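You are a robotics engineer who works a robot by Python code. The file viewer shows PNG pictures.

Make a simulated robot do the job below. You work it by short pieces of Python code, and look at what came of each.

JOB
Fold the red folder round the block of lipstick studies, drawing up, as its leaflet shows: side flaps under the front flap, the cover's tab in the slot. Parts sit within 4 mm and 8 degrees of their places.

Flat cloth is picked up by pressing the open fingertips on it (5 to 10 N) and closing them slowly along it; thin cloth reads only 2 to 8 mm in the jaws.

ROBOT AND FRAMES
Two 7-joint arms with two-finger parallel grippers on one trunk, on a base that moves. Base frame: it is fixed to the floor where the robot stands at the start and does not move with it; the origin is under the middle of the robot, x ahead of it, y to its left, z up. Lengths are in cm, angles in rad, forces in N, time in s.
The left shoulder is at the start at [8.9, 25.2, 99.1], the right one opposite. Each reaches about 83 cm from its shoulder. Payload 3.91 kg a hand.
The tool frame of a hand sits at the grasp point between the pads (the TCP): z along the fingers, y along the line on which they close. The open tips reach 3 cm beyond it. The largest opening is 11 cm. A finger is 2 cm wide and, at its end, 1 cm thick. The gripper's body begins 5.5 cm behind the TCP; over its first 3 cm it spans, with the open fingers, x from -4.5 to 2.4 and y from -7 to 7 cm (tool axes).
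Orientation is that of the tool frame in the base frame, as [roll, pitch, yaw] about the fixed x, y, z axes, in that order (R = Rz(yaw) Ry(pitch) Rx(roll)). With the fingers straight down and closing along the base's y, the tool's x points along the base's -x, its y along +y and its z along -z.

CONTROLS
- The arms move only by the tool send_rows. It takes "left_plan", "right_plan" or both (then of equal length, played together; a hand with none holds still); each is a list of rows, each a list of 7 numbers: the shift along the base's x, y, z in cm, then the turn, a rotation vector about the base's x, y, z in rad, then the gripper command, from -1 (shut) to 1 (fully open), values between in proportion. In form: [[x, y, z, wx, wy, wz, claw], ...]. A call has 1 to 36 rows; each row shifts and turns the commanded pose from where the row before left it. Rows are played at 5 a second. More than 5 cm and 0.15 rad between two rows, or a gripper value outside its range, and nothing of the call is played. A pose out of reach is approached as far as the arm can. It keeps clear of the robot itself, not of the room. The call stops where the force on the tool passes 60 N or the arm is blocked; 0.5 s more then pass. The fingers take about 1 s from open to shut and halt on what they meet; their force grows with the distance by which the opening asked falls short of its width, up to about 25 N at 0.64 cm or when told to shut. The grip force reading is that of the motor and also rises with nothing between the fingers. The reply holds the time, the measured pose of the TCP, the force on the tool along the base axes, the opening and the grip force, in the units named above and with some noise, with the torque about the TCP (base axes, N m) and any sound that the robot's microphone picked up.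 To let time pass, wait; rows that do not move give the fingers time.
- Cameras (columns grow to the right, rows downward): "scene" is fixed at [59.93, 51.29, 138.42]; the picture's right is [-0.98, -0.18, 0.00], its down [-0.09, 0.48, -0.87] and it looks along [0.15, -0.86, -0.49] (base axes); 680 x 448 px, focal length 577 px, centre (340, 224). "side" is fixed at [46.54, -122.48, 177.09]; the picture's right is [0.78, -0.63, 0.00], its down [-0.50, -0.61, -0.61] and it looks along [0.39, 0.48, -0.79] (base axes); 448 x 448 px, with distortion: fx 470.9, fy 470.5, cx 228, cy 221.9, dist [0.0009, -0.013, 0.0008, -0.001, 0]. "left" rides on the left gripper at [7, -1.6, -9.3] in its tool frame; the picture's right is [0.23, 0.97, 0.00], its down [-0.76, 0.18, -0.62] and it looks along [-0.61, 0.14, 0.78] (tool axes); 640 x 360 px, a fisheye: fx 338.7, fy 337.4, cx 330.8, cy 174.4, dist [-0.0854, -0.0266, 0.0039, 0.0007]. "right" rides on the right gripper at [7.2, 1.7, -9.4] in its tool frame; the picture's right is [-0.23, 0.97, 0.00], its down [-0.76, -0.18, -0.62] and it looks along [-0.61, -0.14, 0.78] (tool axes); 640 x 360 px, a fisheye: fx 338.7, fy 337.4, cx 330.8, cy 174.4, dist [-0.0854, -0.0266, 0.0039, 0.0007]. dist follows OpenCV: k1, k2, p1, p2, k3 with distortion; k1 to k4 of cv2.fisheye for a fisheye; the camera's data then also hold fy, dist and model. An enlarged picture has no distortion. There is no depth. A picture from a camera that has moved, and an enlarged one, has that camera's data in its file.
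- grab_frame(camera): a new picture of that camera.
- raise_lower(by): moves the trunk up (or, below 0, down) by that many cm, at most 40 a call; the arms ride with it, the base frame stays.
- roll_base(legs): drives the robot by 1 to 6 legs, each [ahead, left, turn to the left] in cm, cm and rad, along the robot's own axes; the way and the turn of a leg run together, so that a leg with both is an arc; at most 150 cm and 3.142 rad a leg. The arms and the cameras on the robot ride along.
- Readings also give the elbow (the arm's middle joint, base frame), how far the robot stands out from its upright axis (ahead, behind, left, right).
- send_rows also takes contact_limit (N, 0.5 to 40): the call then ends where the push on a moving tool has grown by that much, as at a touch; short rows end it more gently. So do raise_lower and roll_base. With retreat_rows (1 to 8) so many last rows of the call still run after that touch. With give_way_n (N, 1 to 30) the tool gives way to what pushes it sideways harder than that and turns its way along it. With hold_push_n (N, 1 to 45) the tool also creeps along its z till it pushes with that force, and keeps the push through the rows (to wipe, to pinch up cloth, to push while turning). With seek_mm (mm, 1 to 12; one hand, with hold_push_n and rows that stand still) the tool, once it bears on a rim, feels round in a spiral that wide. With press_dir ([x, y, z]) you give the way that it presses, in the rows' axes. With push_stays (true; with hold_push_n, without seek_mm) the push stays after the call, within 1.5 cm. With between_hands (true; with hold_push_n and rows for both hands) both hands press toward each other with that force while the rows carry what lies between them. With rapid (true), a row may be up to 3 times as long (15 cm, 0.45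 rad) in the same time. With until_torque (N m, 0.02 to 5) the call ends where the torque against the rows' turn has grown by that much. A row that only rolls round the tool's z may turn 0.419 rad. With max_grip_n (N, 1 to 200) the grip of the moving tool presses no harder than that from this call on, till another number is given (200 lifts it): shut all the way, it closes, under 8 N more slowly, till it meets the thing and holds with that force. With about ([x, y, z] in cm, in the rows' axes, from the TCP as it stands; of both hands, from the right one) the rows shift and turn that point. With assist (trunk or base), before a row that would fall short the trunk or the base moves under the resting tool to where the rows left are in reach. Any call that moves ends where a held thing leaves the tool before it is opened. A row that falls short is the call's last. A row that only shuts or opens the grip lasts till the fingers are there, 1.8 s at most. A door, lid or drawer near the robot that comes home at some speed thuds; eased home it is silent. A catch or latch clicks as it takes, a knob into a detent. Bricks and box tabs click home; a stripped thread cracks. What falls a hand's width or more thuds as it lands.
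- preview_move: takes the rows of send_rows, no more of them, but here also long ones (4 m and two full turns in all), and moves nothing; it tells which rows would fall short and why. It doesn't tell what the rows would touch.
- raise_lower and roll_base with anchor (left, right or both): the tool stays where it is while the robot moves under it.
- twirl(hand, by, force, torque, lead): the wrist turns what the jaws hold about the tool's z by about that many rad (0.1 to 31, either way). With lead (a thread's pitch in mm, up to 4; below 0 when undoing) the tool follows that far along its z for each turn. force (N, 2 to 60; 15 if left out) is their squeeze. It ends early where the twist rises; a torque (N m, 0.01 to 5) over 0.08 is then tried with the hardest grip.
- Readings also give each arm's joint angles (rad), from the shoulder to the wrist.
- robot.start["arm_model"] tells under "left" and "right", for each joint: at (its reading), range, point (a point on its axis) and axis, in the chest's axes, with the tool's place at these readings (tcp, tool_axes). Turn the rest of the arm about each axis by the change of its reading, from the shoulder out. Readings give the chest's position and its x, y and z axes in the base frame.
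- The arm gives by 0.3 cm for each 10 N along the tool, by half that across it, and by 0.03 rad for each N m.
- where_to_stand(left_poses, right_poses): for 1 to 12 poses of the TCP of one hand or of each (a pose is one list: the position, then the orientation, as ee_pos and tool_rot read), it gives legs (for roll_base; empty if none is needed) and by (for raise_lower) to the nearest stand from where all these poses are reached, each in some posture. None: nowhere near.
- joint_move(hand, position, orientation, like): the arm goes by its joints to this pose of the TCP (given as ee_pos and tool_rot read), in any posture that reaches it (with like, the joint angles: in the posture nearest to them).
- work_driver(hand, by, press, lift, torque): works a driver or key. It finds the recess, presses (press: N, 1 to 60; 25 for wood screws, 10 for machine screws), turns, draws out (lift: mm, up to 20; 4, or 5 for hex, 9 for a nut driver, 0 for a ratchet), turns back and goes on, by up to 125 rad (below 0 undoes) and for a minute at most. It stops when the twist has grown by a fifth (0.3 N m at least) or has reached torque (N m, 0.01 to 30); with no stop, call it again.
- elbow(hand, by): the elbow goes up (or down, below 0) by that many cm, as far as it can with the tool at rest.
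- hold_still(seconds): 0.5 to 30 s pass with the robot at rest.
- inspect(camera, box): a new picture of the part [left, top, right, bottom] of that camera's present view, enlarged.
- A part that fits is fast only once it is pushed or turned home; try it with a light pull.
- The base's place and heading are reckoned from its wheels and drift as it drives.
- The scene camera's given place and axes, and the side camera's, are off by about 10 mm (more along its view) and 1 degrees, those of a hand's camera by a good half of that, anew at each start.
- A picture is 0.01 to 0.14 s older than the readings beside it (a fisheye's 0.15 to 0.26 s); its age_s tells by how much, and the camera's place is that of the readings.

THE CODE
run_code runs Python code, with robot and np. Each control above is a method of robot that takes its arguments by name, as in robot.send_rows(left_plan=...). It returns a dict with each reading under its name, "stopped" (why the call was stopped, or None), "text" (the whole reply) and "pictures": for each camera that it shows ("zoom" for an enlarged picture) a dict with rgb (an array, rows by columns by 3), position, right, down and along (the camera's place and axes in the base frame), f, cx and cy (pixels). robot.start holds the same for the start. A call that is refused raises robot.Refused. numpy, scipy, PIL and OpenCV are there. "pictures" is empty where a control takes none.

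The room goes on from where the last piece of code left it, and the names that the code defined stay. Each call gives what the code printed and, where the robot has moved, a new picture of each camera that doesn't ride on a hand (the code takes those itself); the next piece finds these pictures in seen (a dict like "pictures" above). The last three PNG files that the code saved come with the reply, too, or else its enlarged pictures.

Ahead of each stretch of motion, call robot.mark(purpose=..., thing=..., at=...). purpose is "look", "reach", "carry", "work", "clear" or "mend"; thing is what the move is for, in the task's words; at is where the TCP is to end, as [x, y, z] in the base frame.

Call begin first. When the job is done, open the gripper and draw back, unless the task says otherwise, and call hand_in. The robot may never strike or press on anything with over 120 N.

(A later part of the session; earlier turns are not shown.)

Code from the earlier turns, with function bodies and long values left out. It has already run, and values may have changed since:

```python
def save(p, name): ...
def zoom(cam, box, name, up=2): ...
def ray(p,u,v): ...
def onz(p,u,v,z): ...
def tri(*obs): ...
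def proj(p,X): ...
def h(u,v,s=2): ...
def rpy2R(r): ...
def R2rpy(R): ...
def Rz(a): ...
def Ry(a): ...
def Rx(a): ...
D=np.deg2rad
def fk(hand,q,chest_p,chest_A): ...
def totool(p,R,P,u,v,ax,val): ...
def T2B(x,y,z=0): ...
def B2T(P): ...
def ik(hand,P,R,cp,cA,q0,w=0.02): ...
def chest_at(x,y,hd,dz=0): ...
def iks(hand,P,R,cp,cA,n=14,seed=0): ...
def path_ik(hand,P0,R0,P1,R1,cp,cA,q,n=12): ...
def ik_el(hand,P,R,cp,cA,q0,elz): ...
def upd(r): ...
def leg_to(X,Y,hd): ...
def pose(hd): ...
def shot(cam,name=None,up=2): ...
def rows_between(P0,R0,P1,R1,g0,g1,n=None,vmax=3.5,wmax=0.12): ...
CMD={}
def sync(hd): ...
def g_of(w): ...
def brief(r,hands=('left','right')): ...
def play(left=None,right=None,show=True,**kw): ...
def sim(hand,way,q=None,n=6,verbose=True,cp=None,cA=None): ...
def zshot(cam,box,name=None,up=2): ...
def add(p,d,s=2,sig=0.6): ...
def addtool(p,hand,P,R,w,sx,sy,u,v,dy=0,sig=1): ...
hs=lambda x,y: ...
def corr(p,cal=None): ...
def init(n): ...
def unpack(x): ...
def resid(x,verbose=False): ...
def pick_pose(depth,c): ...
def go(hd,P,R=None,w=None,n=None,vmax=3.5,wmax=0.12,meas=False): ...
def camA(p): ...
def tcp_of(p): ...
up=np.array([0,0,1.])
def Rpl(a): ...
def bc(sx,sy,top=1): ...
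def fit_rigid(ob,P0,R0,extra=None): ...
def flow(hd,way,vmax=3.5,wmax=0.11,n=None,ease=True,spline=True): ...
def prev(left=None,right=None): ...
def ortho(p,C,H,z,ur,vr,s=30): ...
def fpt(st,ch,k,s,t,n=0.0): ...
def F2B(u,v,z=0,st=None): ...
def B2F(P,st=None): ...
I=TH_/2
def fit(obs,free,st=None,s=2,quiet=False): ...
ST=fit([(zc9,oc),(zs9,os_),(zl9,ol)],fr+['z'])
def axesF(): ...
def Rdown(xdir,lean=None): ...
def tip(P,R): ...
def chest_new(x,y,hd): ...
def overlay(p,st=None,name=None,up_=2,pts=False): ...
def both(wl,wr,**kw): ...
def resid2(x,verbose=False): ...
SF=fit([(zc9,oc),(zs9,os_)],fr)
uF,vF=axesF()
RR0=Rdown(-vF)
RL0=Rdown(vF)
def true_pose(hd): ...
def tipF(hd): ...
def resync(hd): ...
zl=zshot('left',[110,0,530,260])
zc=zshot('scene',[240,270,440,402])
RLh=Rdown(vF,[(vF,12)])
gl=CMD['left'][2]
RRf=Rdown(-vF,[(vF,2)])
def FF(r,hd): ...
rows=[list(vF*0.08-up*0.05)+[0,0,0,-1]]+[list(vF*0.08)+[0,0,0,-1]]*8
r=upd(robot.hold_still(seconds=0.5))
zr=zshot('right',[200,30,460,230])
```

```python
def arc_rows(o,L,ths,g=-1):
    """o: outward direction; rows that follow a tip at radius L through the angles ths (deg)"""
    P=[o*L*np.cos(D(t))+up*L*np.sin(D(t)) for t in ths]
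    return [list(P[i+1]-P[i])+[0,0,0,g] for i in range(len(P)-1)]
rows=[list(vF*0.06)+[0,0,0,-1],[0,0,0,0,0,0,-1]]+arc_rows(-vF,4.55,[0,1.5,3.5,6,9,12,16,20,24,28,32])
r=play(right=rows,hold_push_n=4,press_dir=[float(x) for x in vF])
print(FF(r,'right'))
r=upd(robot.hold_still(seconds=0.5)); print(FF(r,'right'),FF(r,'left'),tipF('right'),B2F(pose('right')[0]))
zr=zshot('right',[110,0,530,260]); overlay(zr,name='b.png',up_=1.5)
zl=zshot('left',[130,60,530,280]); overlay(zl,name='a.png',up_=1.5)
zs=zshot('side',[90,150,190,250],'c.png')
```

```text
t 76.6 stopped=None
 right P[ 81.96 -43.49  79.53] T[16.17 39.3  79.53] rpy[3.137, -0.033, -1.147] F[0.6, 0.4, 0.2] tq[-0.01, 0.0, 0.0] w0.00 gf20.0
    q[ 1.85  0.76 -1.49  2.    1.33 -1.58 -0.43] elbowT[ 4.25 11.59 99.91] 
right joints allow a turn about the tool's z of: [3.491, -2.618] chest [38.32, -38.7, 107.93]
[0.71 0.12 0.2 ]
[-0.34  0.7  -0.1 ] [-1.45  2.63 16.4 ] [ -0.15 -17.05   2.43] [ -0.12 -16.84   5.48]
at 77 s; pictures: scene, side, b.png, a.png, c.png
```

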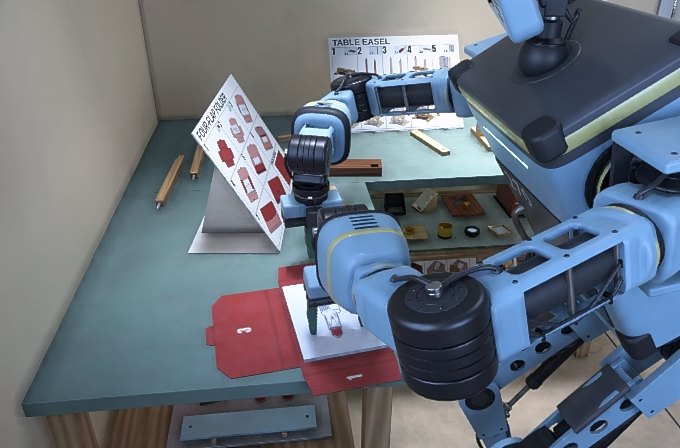

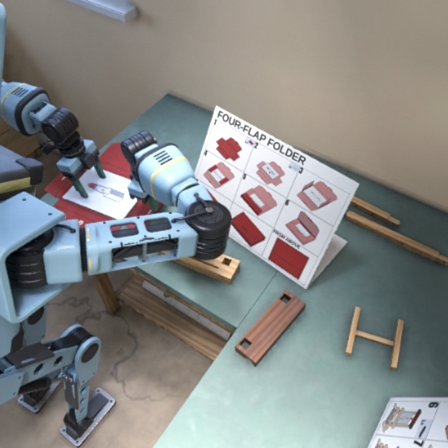

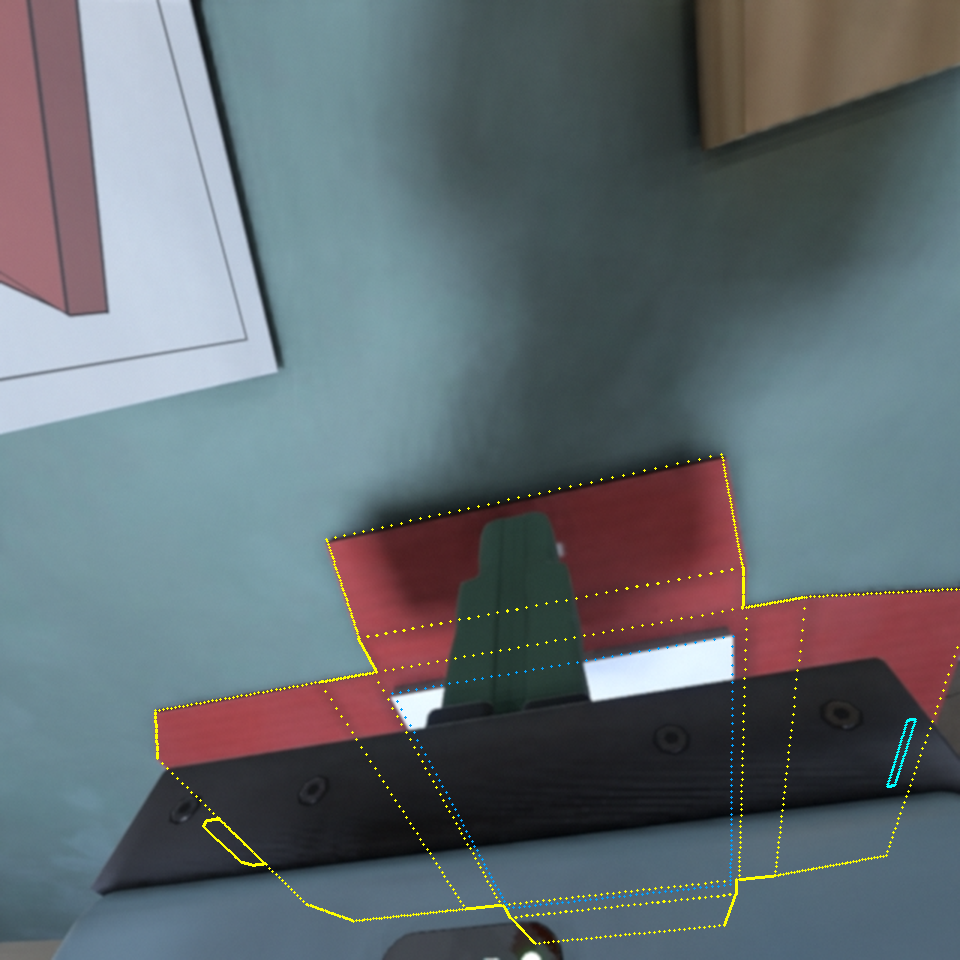

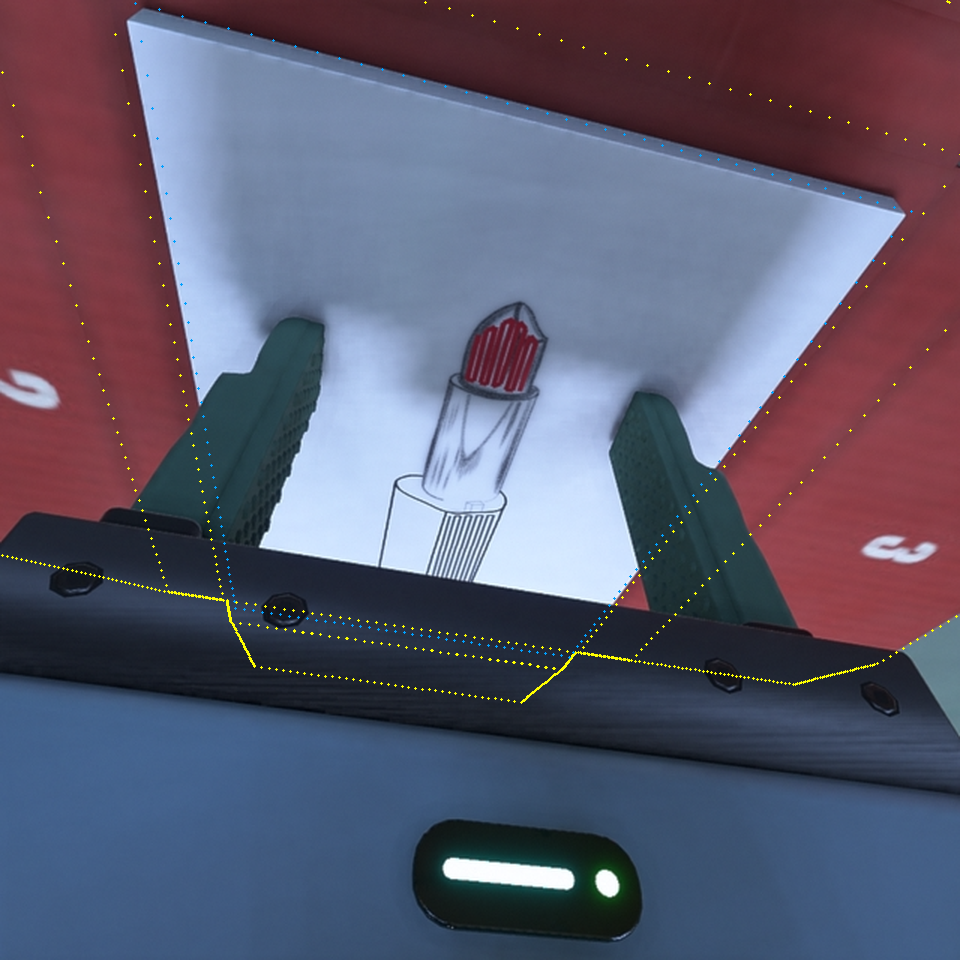

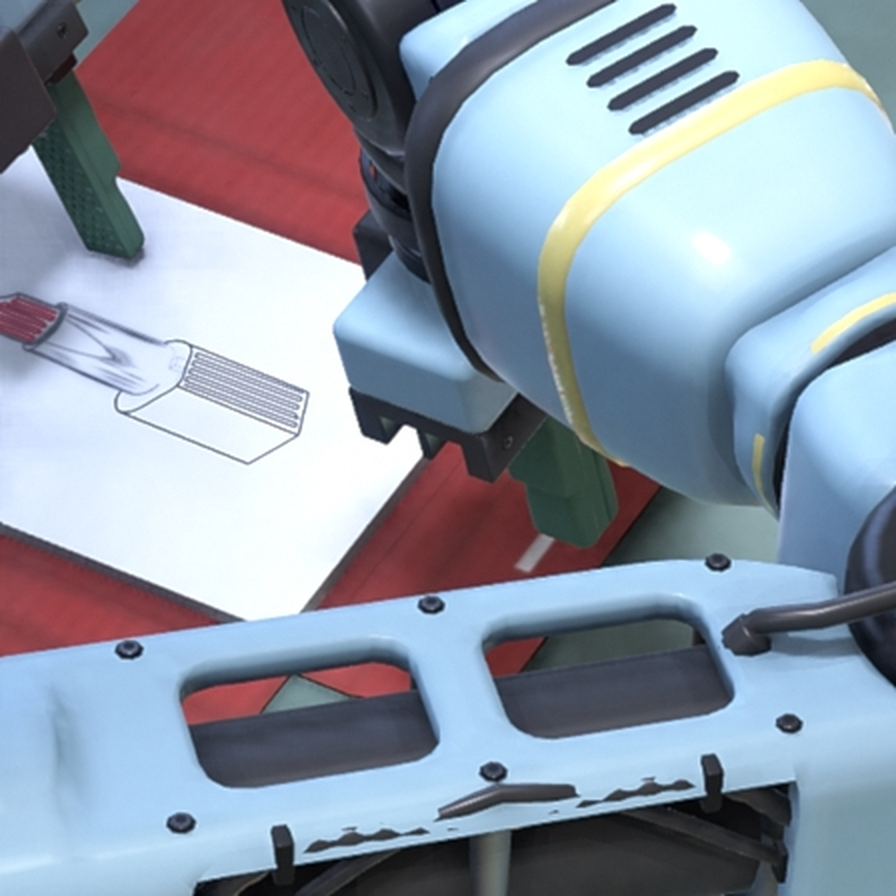

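```python
RRh=Rdown(-vF,[(-vF,12)])
robot.mark(purpose='reach',thing='block of lipstick studies',at=list(tip(F2B(0,-5,1.0),RRh)))
resync('right')
r=play(right=flow('right',[(tip(F2B(0,-10,2.6),RR0),Rdown(-vF,[(-vF,6)]),5),(tip(F2B(0,-5.3,2.0),RRh),RRh,7.5),(tip(F2B(0,-5,1.3),RRh),RRh,7.5)],vmax=2.4))
gr=CMD['right'][2]
robot.mark(purpose='work',thing='block of lipstick studies',at=list(tip(F2B(0,-5,1.0),RRh)))
r=play(right=[[0,0,0,0,0,0,gr]]*6,hold_push_n=18,press_dir=[0,0,-1],push_stays=True)
robot.mark(purpose='reach',thing='left side flap',at=list(tip(F2B(0.5,18.6,-0.7),RL0)))
resync('left')
r=play(left=flow('left',[(tip(F2B(0,5,3.0),RLh),RLh,7),(tip(F2B(0.3,13,3.2),RL0),Rdown(vF,[(vF,5)]),2),(tip(F2B(0.5,18.9,1.5),RL0),RL0,0),(tip(F2B(0.5,19.0,-0.7),RL0),RL0,0)],vmax=2.4))
r=upd(robot.hold_still(seconds=0.5)); print(FF(r,'right'),FF(r,'left'),tipF('left'),B2F(pose('left')[0]))
zl=zshot('left',[110,0,530,260]); overlay(zl,name='a.png',up_=1.5)
zc=zshot('scene',[240,280,440,412]); overlay(zc,name='c.png');
```

```text
t 79.4 stopped=None
 right P[ 77.49 -32.98  78.14] T[14.97 50.66 78.14] rpy[-3.14, 0.208, -1.149] F[0.4, -0.8, 0.2] tq[-0.03, -0.01, 0.03] w7.52 gf0.0
    q[ 1.75  0.57 -1.44  1.93  1.32 -1.41 -0.33] elbowT[ 6.39 17.18 96.34] 
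right joints allow a turn about the tool's z of: [3.491, -2.618] chest [38.31, -38.83, 107.93]
t 80.8 stopped=None
 right P[ 77.64 -33.06  77.93] T[15.09 50.54 77.93] rpy[-3.142, 0.208, -1.149] F[-2.1, -3.3, 20.1] tq[-0.22, 0.22, 0.01] w7.53 gf0.3
    q[ 1.75  0.56 -1.44  1.93  1.32 -1.41 -0.33] elbowT[ 6.69 17.27 96.33] 
right joints allow a turn about the tool's z of: [3.665, -2.618] chest [38.11, -38.7, 108.04]
t 83.8 stopped=None
 left P[ 67.85 -10.47  75.51] T[12.34 75.   75.51] rpy[3.138, -0.002, 1.992] F[0.1, -1.1, -0.1] tq[-0.01, 0.02, 0.02] w0.00 gf18.0
    q[ 1.99  0.74 -1.81  2.05  1.32 -1.33 -0.13] elbowT[  2.3  103.14 102.76] 
left joints allow a turn about the tool's z of: [2.793, -3.142] chest [38.21, -38.75, 108.08]
[-4.85 -2.75 17.3 ] [-0.08  0.8   0.5 ] [ 0.44 18.96 -1.5 ] [ 0.53 19.05  1.47]
at 84 s; pictures: scene, side, a.png, c.png
```

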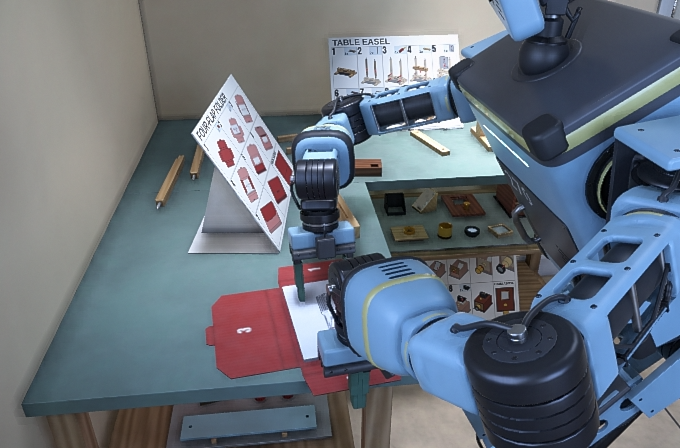

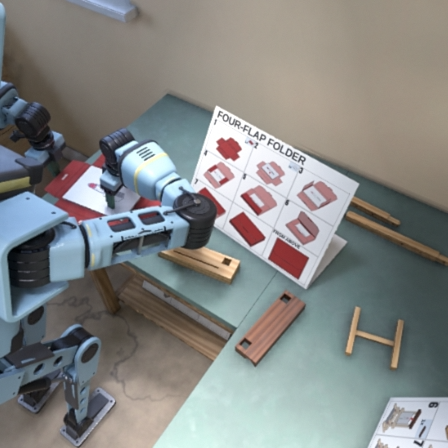

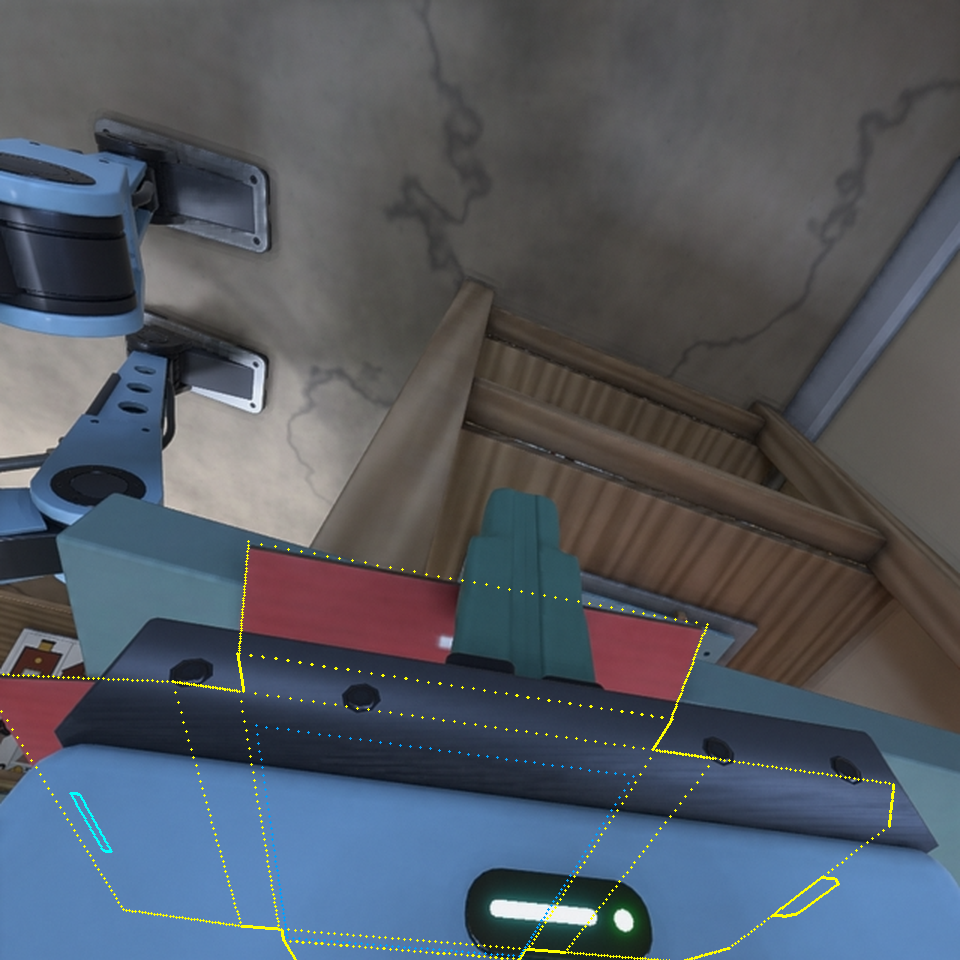

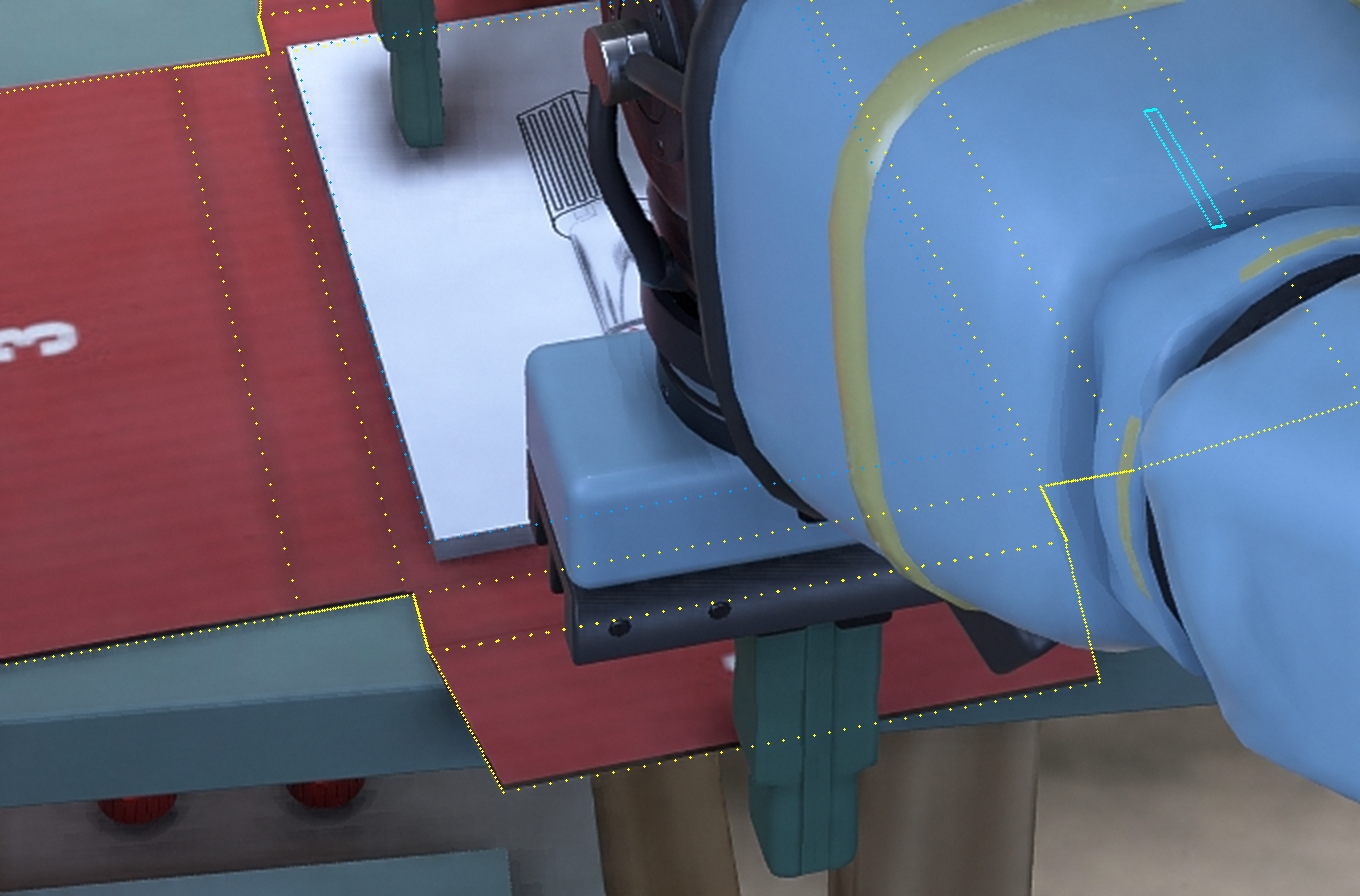

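```python
robot.mark(purpose='work',thing='left side flap',at=list(tip(F2B(0.5,9,2.6),RL0)))
def rep(hd):
    r=upd(robot.hold_still(seconds=0.5)); RFm=Rz(ST['h']).T
    print(hd,'F',FF(r,hd),'tq',RFm@np.array(r[hd+'_wrist_torque']),'tip',tipF(hd),'rep',B2F(pose(hd)[0]+3*pose(hd)[1][:,2]),'| other F',FF(r,'left' if hd=='right' else 'right'))
    return r
r=play(left=[list(-vF*0.15)+[0,0,0,-1]]*3+[[0,0,0,0,0,0,-1]]*5,hold_push_n=4,press_dir=[float(x) for x in -vF],show=False); print(FF(r,'left'),r['stopped'])
rep('left')
r=play(left=arc_rows(vF,4.55,[0,1.5,4,7,10,13]),hold_push_n=4,press_dir=[float(x) for x in -vF],show=False); print(FF(r,'left'),r['stopped'])
rep('left')
zl=zshot('left',[110,0,530,260]); overlay(zl,name='a.png',up_=1.5)
zc=zshot('scene',[280,330,420,422]); overlay(zc,name='c.png');
```

```text
[-0.38  3.79  0.1 ] None
left F [-0.11  3.67 -0.4 ] tq [0.08 0.01 0.01] tip [ 0.42 18.52 -1.53] rep [ 0.52 18.61 -1.52] | other F [-4.44 -2.06 17.  ]
[1.22 2.96 0.4 ] None
left F [ 0.88  2.45 -0.1 ] tq [0.02 0.01 0.01] tip [ 0.48 18.39 -0.61] rep [ 0.61 18.35 -0.53] | other F [-4.27 -2.91 17.1 ]
at 89 s; pictures: scene, side, a.png, c.png
```

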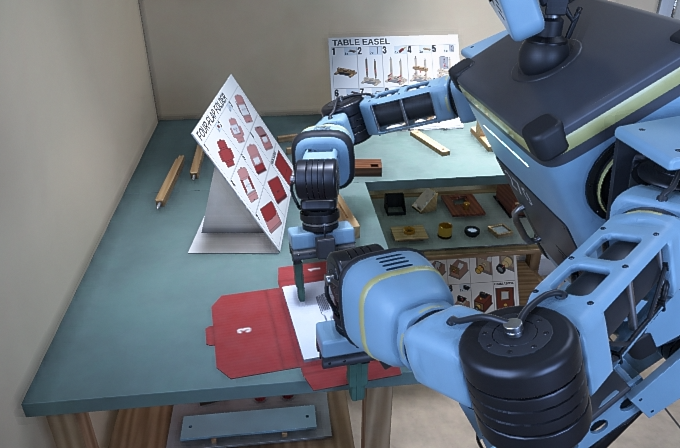

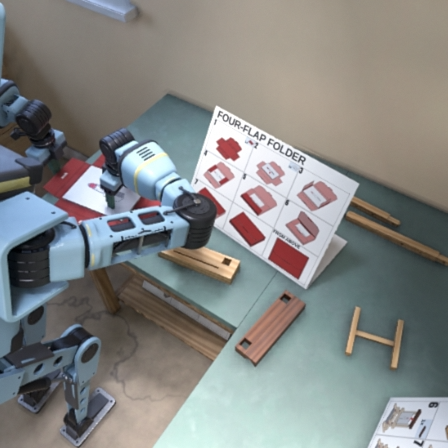

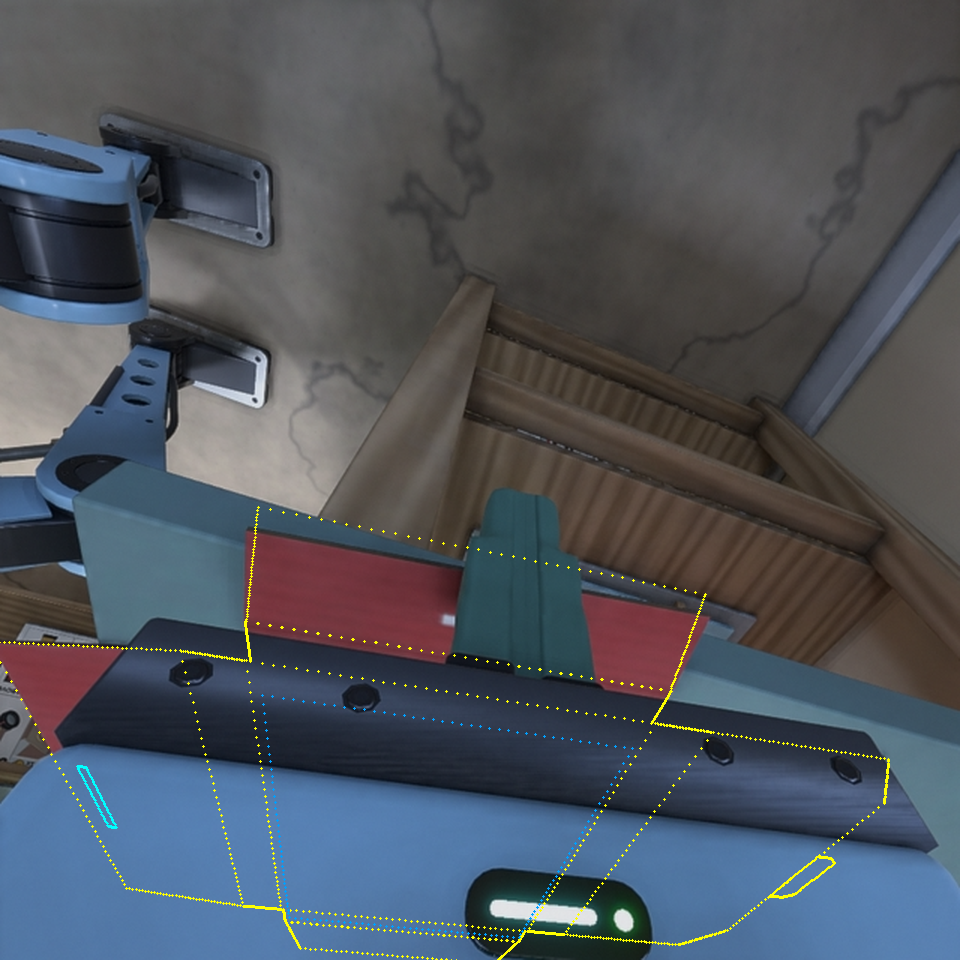

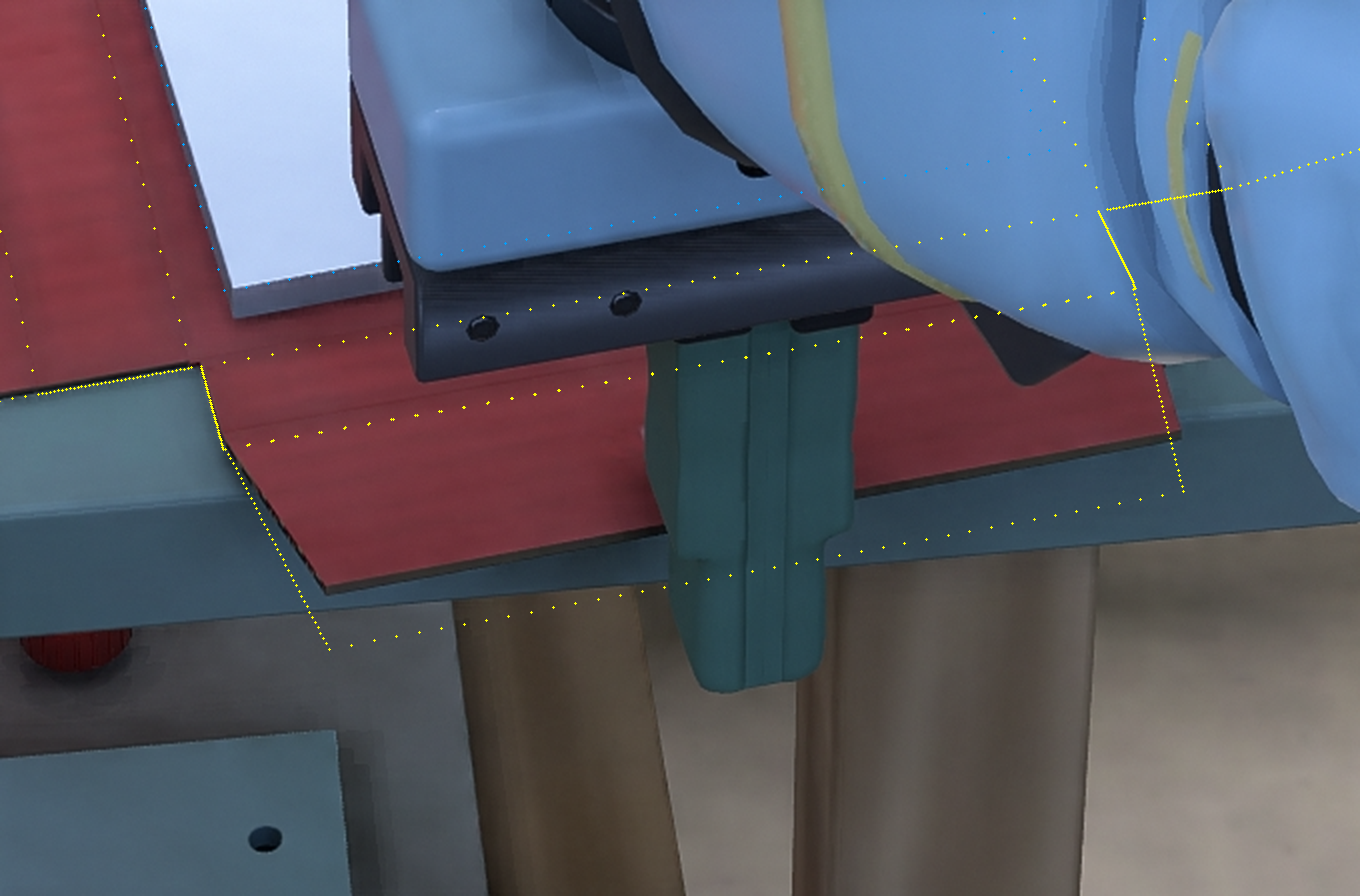

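```python
def edge_path(th,L=4.55,ov=1.5):
    t=D(th)
    if th<=90: return np.array([L*np.cos(t)+I*np.sin(t),L*np.sin(t)-ov])
    return np.array([(L-ov)*np.cos(t)+I*np.sin(t),(L-ov)*np.sin(t)-I*np.cos(t)])
def rows2d(o,pts,g=-1): return [list(o*(b[0]-a[0])+up*(b[1]-a[1]))+[0,0,0,g] for a,b in zip(pts[:-1],pts[1:])]
r=play(left=rows2d(vF,[edge_path(t) for t in[13,17,23,30,38,46,54,62,70,78,86,94,101,105]]),contact_limit=8,show=False); print(r['stopped'])
rep('left')
zl=zshot('left',[110,0,530,260]); t_=dict(ST,L2=105); overlay(zl,t_,name='a.png',up_=1.5)
zc=zshot('scene',[280,320,420,412]); overlay(zc,t_,name='c.png');
```

```text
None
left F [-0.11  1.47  0.7 ] tq [0.07 0.01 0.  ] tip [ 0.59 13.15  2.97] rep [ 0.62 13.12  2.86] | other F [-5.45 -2.37 18.1 ]
at 92 s; pictures: scene, side, a.png, c.png
```

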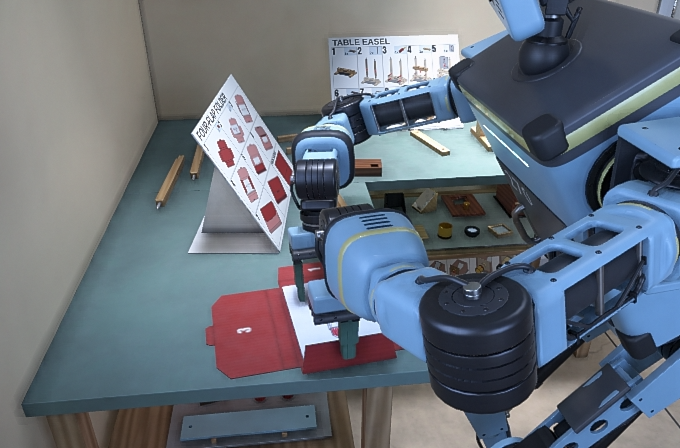

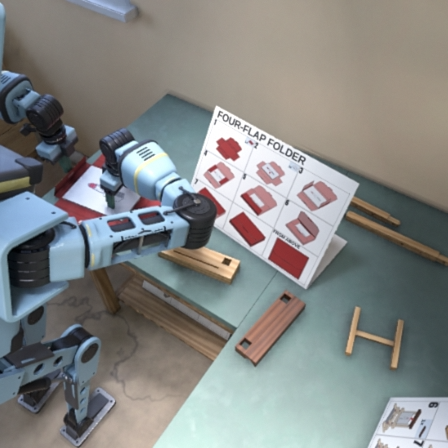

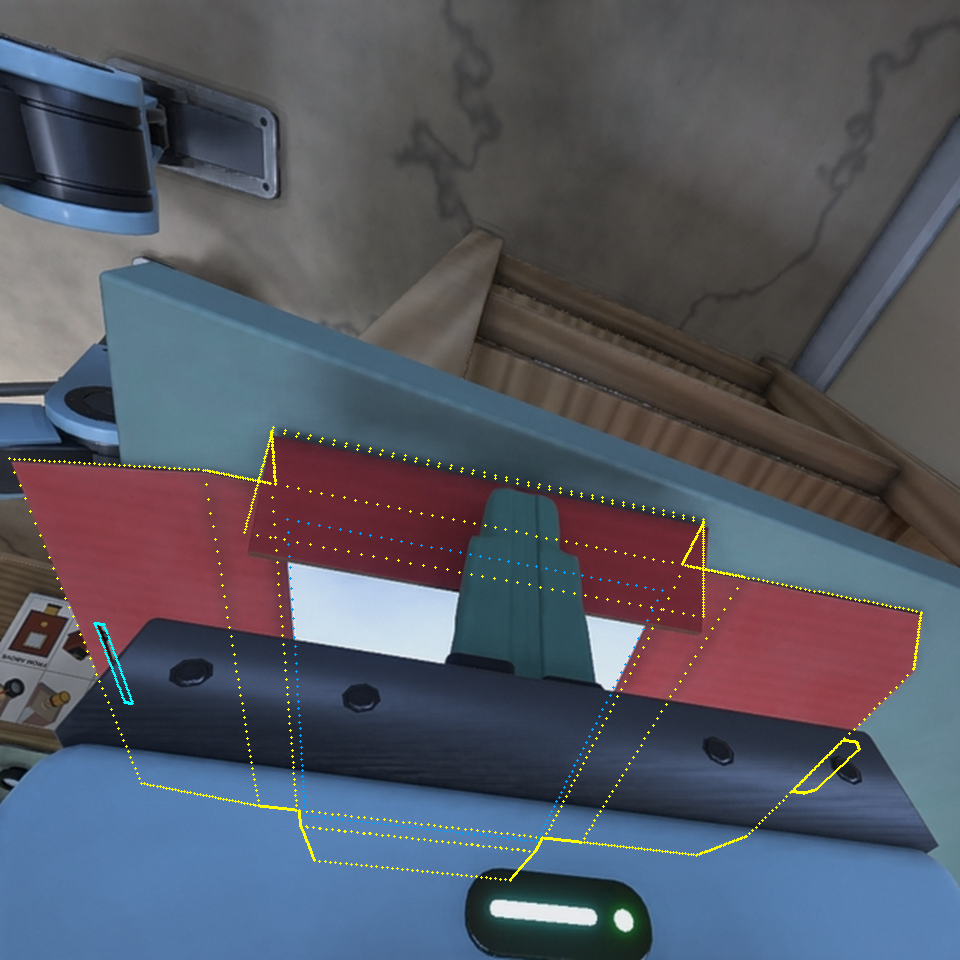

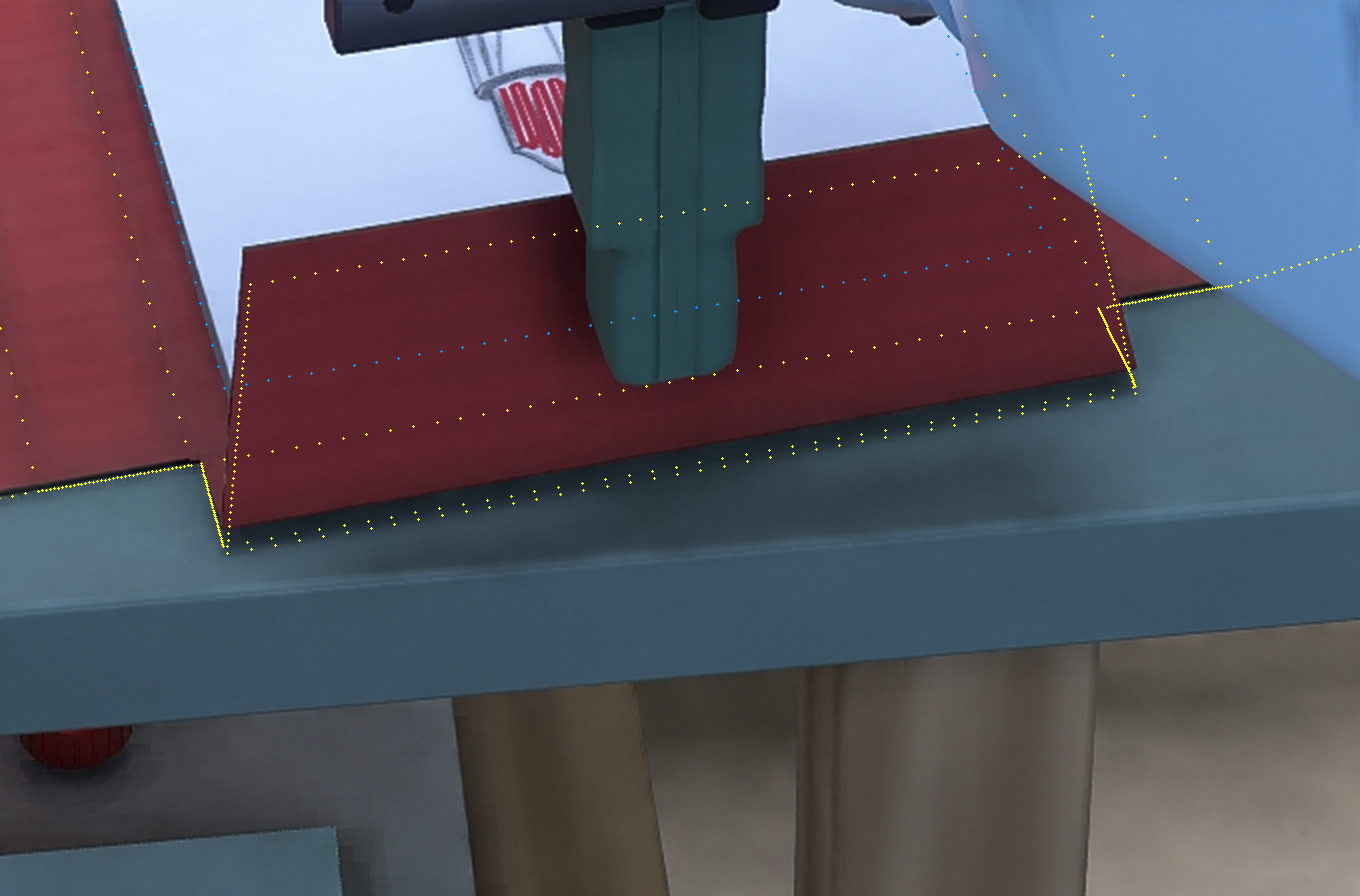

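```python
WS=np.array([ST['x']-SF['x'],ST['y']-SF['y'],0]); print(WS)
_corr=corr
def corr(p,cal=None):
    q=_corr(p,cal)
    if p['cam'] in('scene','side') and p.get('t',0)>53: q['position']=q['position']+WS
    return q
def sc(d,s_): return {k:(u*2/s_,v*2/s_) for k,(u,v) in d.items()}
oc={('L',2,4.55,6.85,-I):(245,247),('L',2,0,7.58,-I):(224,527),('L',2,0,-7.58,-I):(1137,369)}
ol=sc({('L',2,4.55,-6.85,-I):(248,552),('L',2,4.55,6.85,-I):(702,631),('L',2,0,-7.58,-I):(273,433),('L',2,0,7.58,-I):(705,522)},1.5)
t_=dict(ST,L1=15,L2=95); fit([(zc,oc)],['L1','L2'],t_); fit([(zl,ol)],['L1','L2'],t_); S1=fit([(zc,oc),(zl,ol)],['L1','L2'],t_)
r=play(left=rows2d(vF,[(0,0),(0.5,0.0),(1.2,-0.2),(1.8,-0.5)]),show=False)
rep('left')
zl=zshot('left',[110,0,530,260]); overlay(zl,S1,name='a.png',up_=2)
zc=zshot('scene',[280,320,420,412]); overlay(zc,S1,name='c.png');
```

```text
[-0.09  0.18  0.  ]
rms 1.66 max 3.3 {'L1': 9.91, 'L2': 100.18} T [14.19 56.02 74.04]
rms 1.86 max 4.3 {'L1': 6.66, 'L2': 106.2} T [14.19 56.02 74.04]
rms 1.78 max 3.3 {'L1': 9.44, 'L2': 101.52} T [14.19 56.02 74.04]
left F [ 0.49  1.09 -0.6 ] tq [-0.01  0.   -0.03] tip [ 0.4  15.    2.52] rep [ 0.52 14.91  2.32] | other F [-4.68 -1.62 16.7 ]
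at 94 s; pictures: scene, side, a.png, c.png
```

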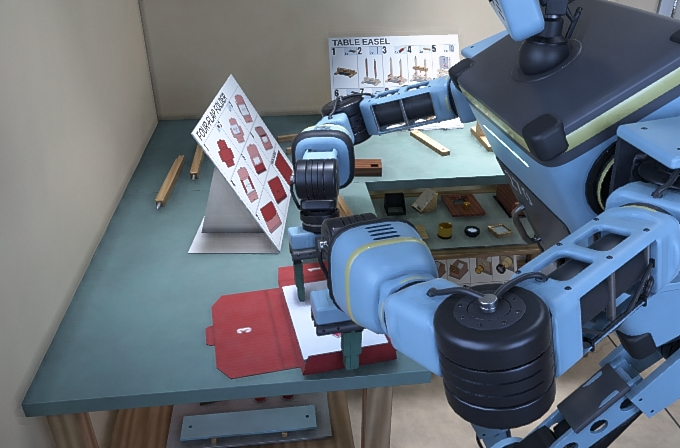

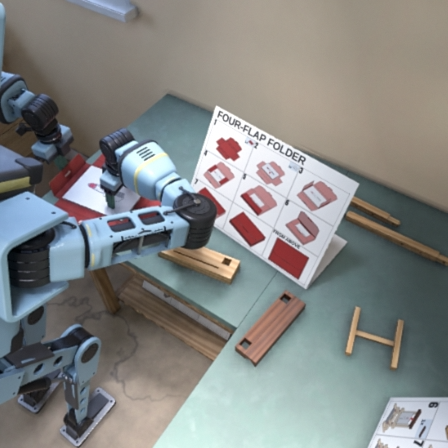

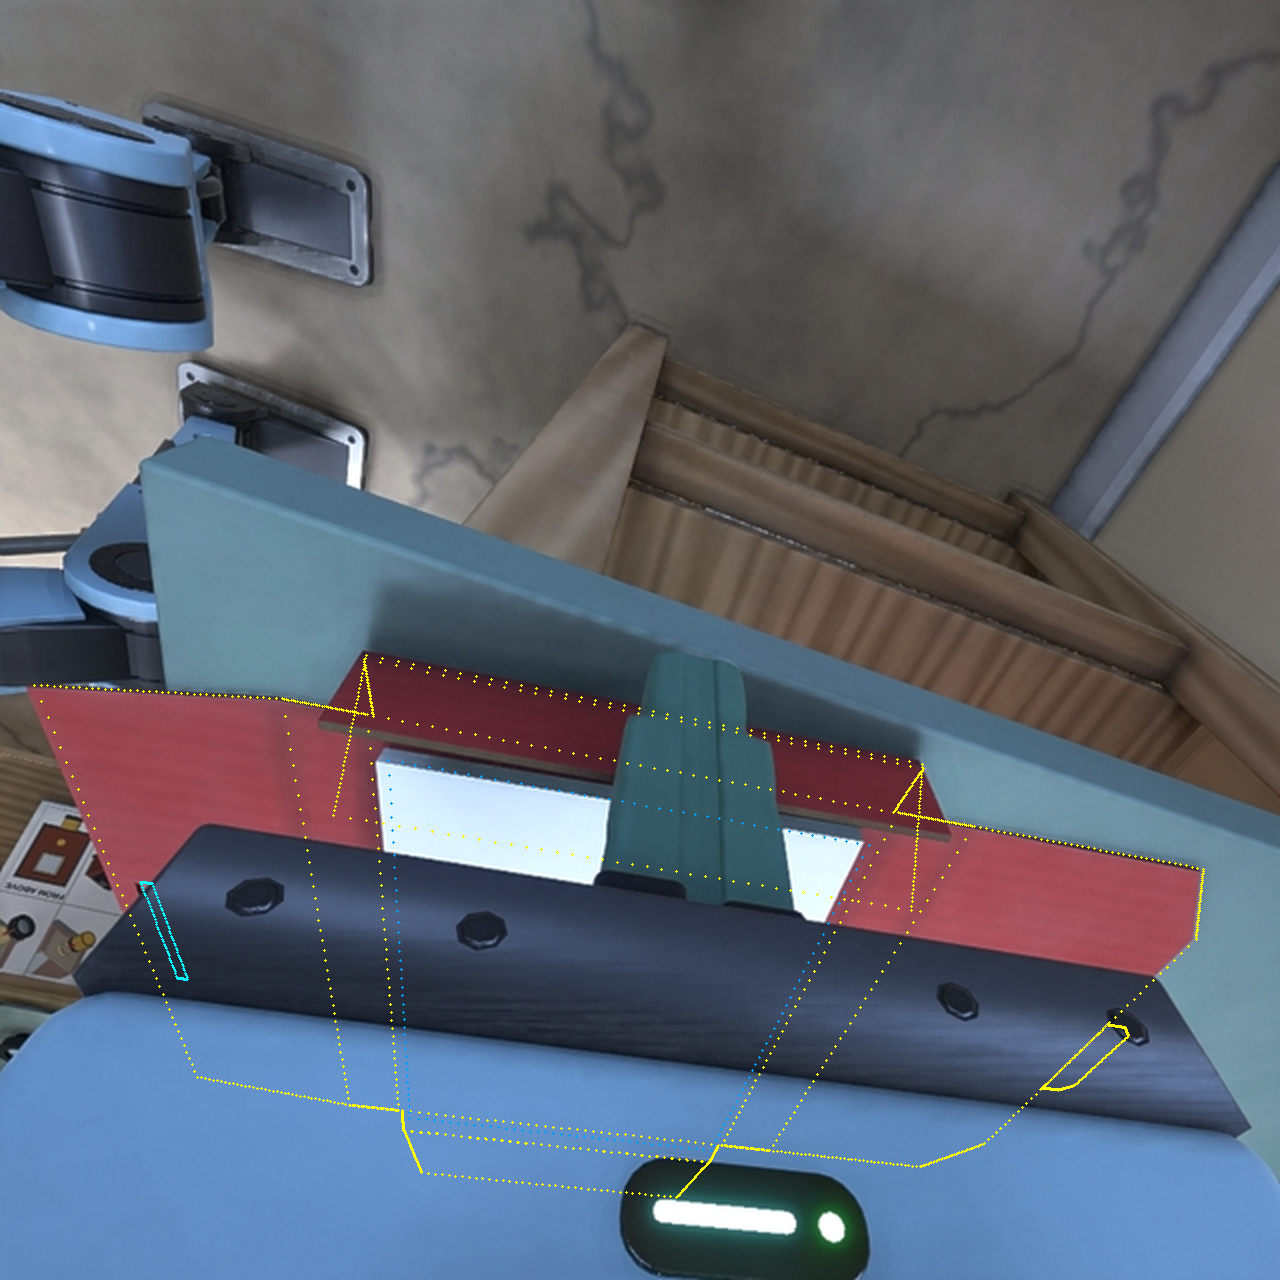

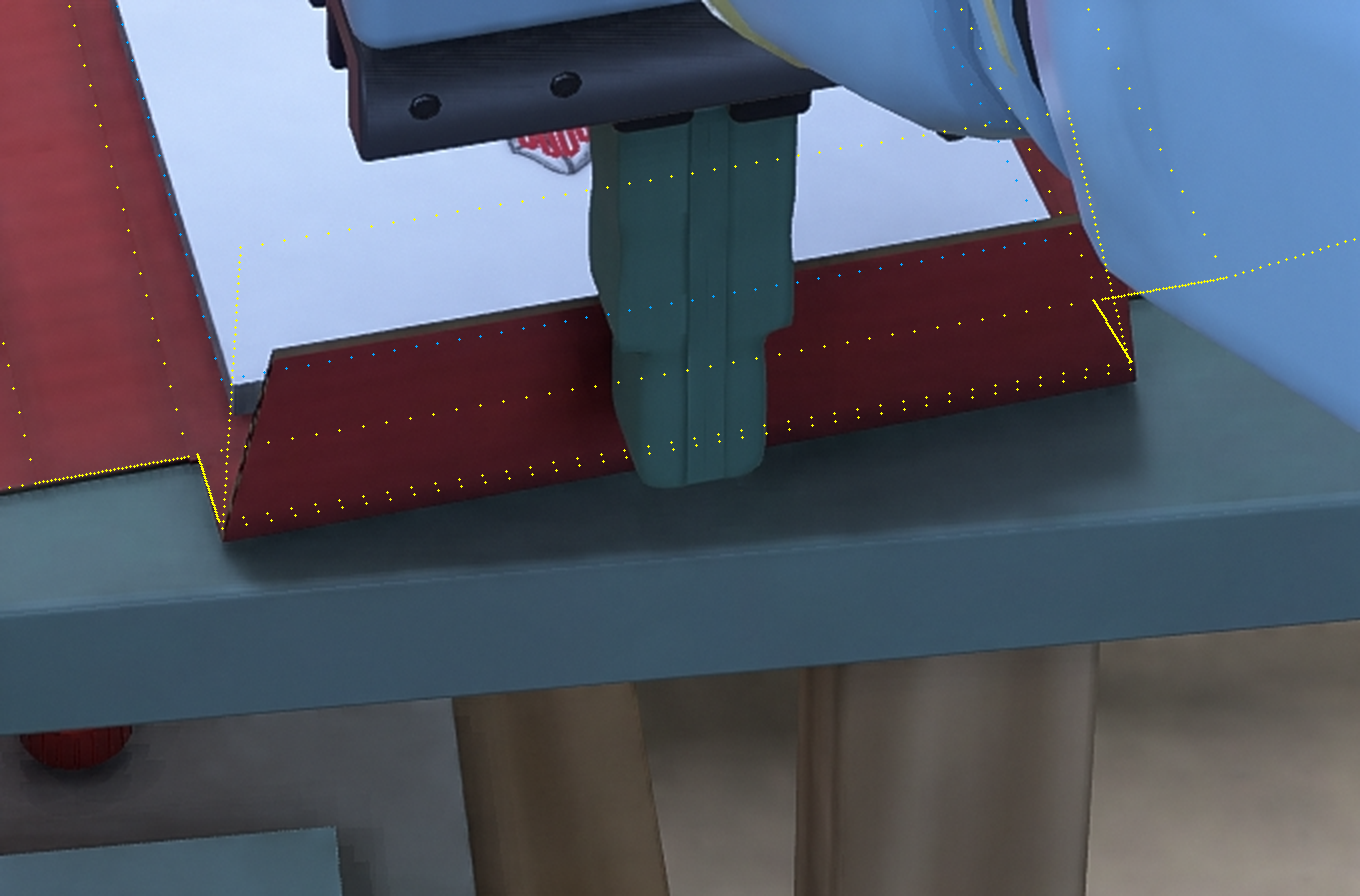

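```python
oc={('L',2,4.55,6.85,-I):(273,358),('L',2,0,7.58,-I):(223,542),('L',2,0,-7.58,-I):(1135,380)}
ol={('L',2,4.55,-6.85,-I):(319,719),('L',2,4.55,6.85,-I):(951,833),('L',2,0,-7.58,-I):(362,651),('L',2,0,7.58,-I):(922,762)}
S2=fit([(zc,oc),(zl,ol)],['L1','L2'],S1)
r=play(left=rows2d(vF,[(0,0),(0.5,-0.2),(1.1,-0.5),(1.6,-0.8)]),show=False)
rep('left')
zl=zshot('left',[110,0,530,260]); overlay(zl,S2,name='a.png',up_=2)
zc=zshot('scene',[280,320,420,412]); overlay(zc,S2,name='c.png');
```

```text
rms 1.64 max 3.6 {'L1': 4.3, 'L2': 74.14} T [14.19 56.02 74.04]
left F [-0.19  1.29  0.8 ] tq [ 0.04 -0.01  0.  ] tip [ 0.51 16.57  1.7 ] rep [ 0.5  16.69  1.65] | other F [-3.81 -0.92 16.7 ]
at 95 s; pictures: scene, side, a.png, c.png
```

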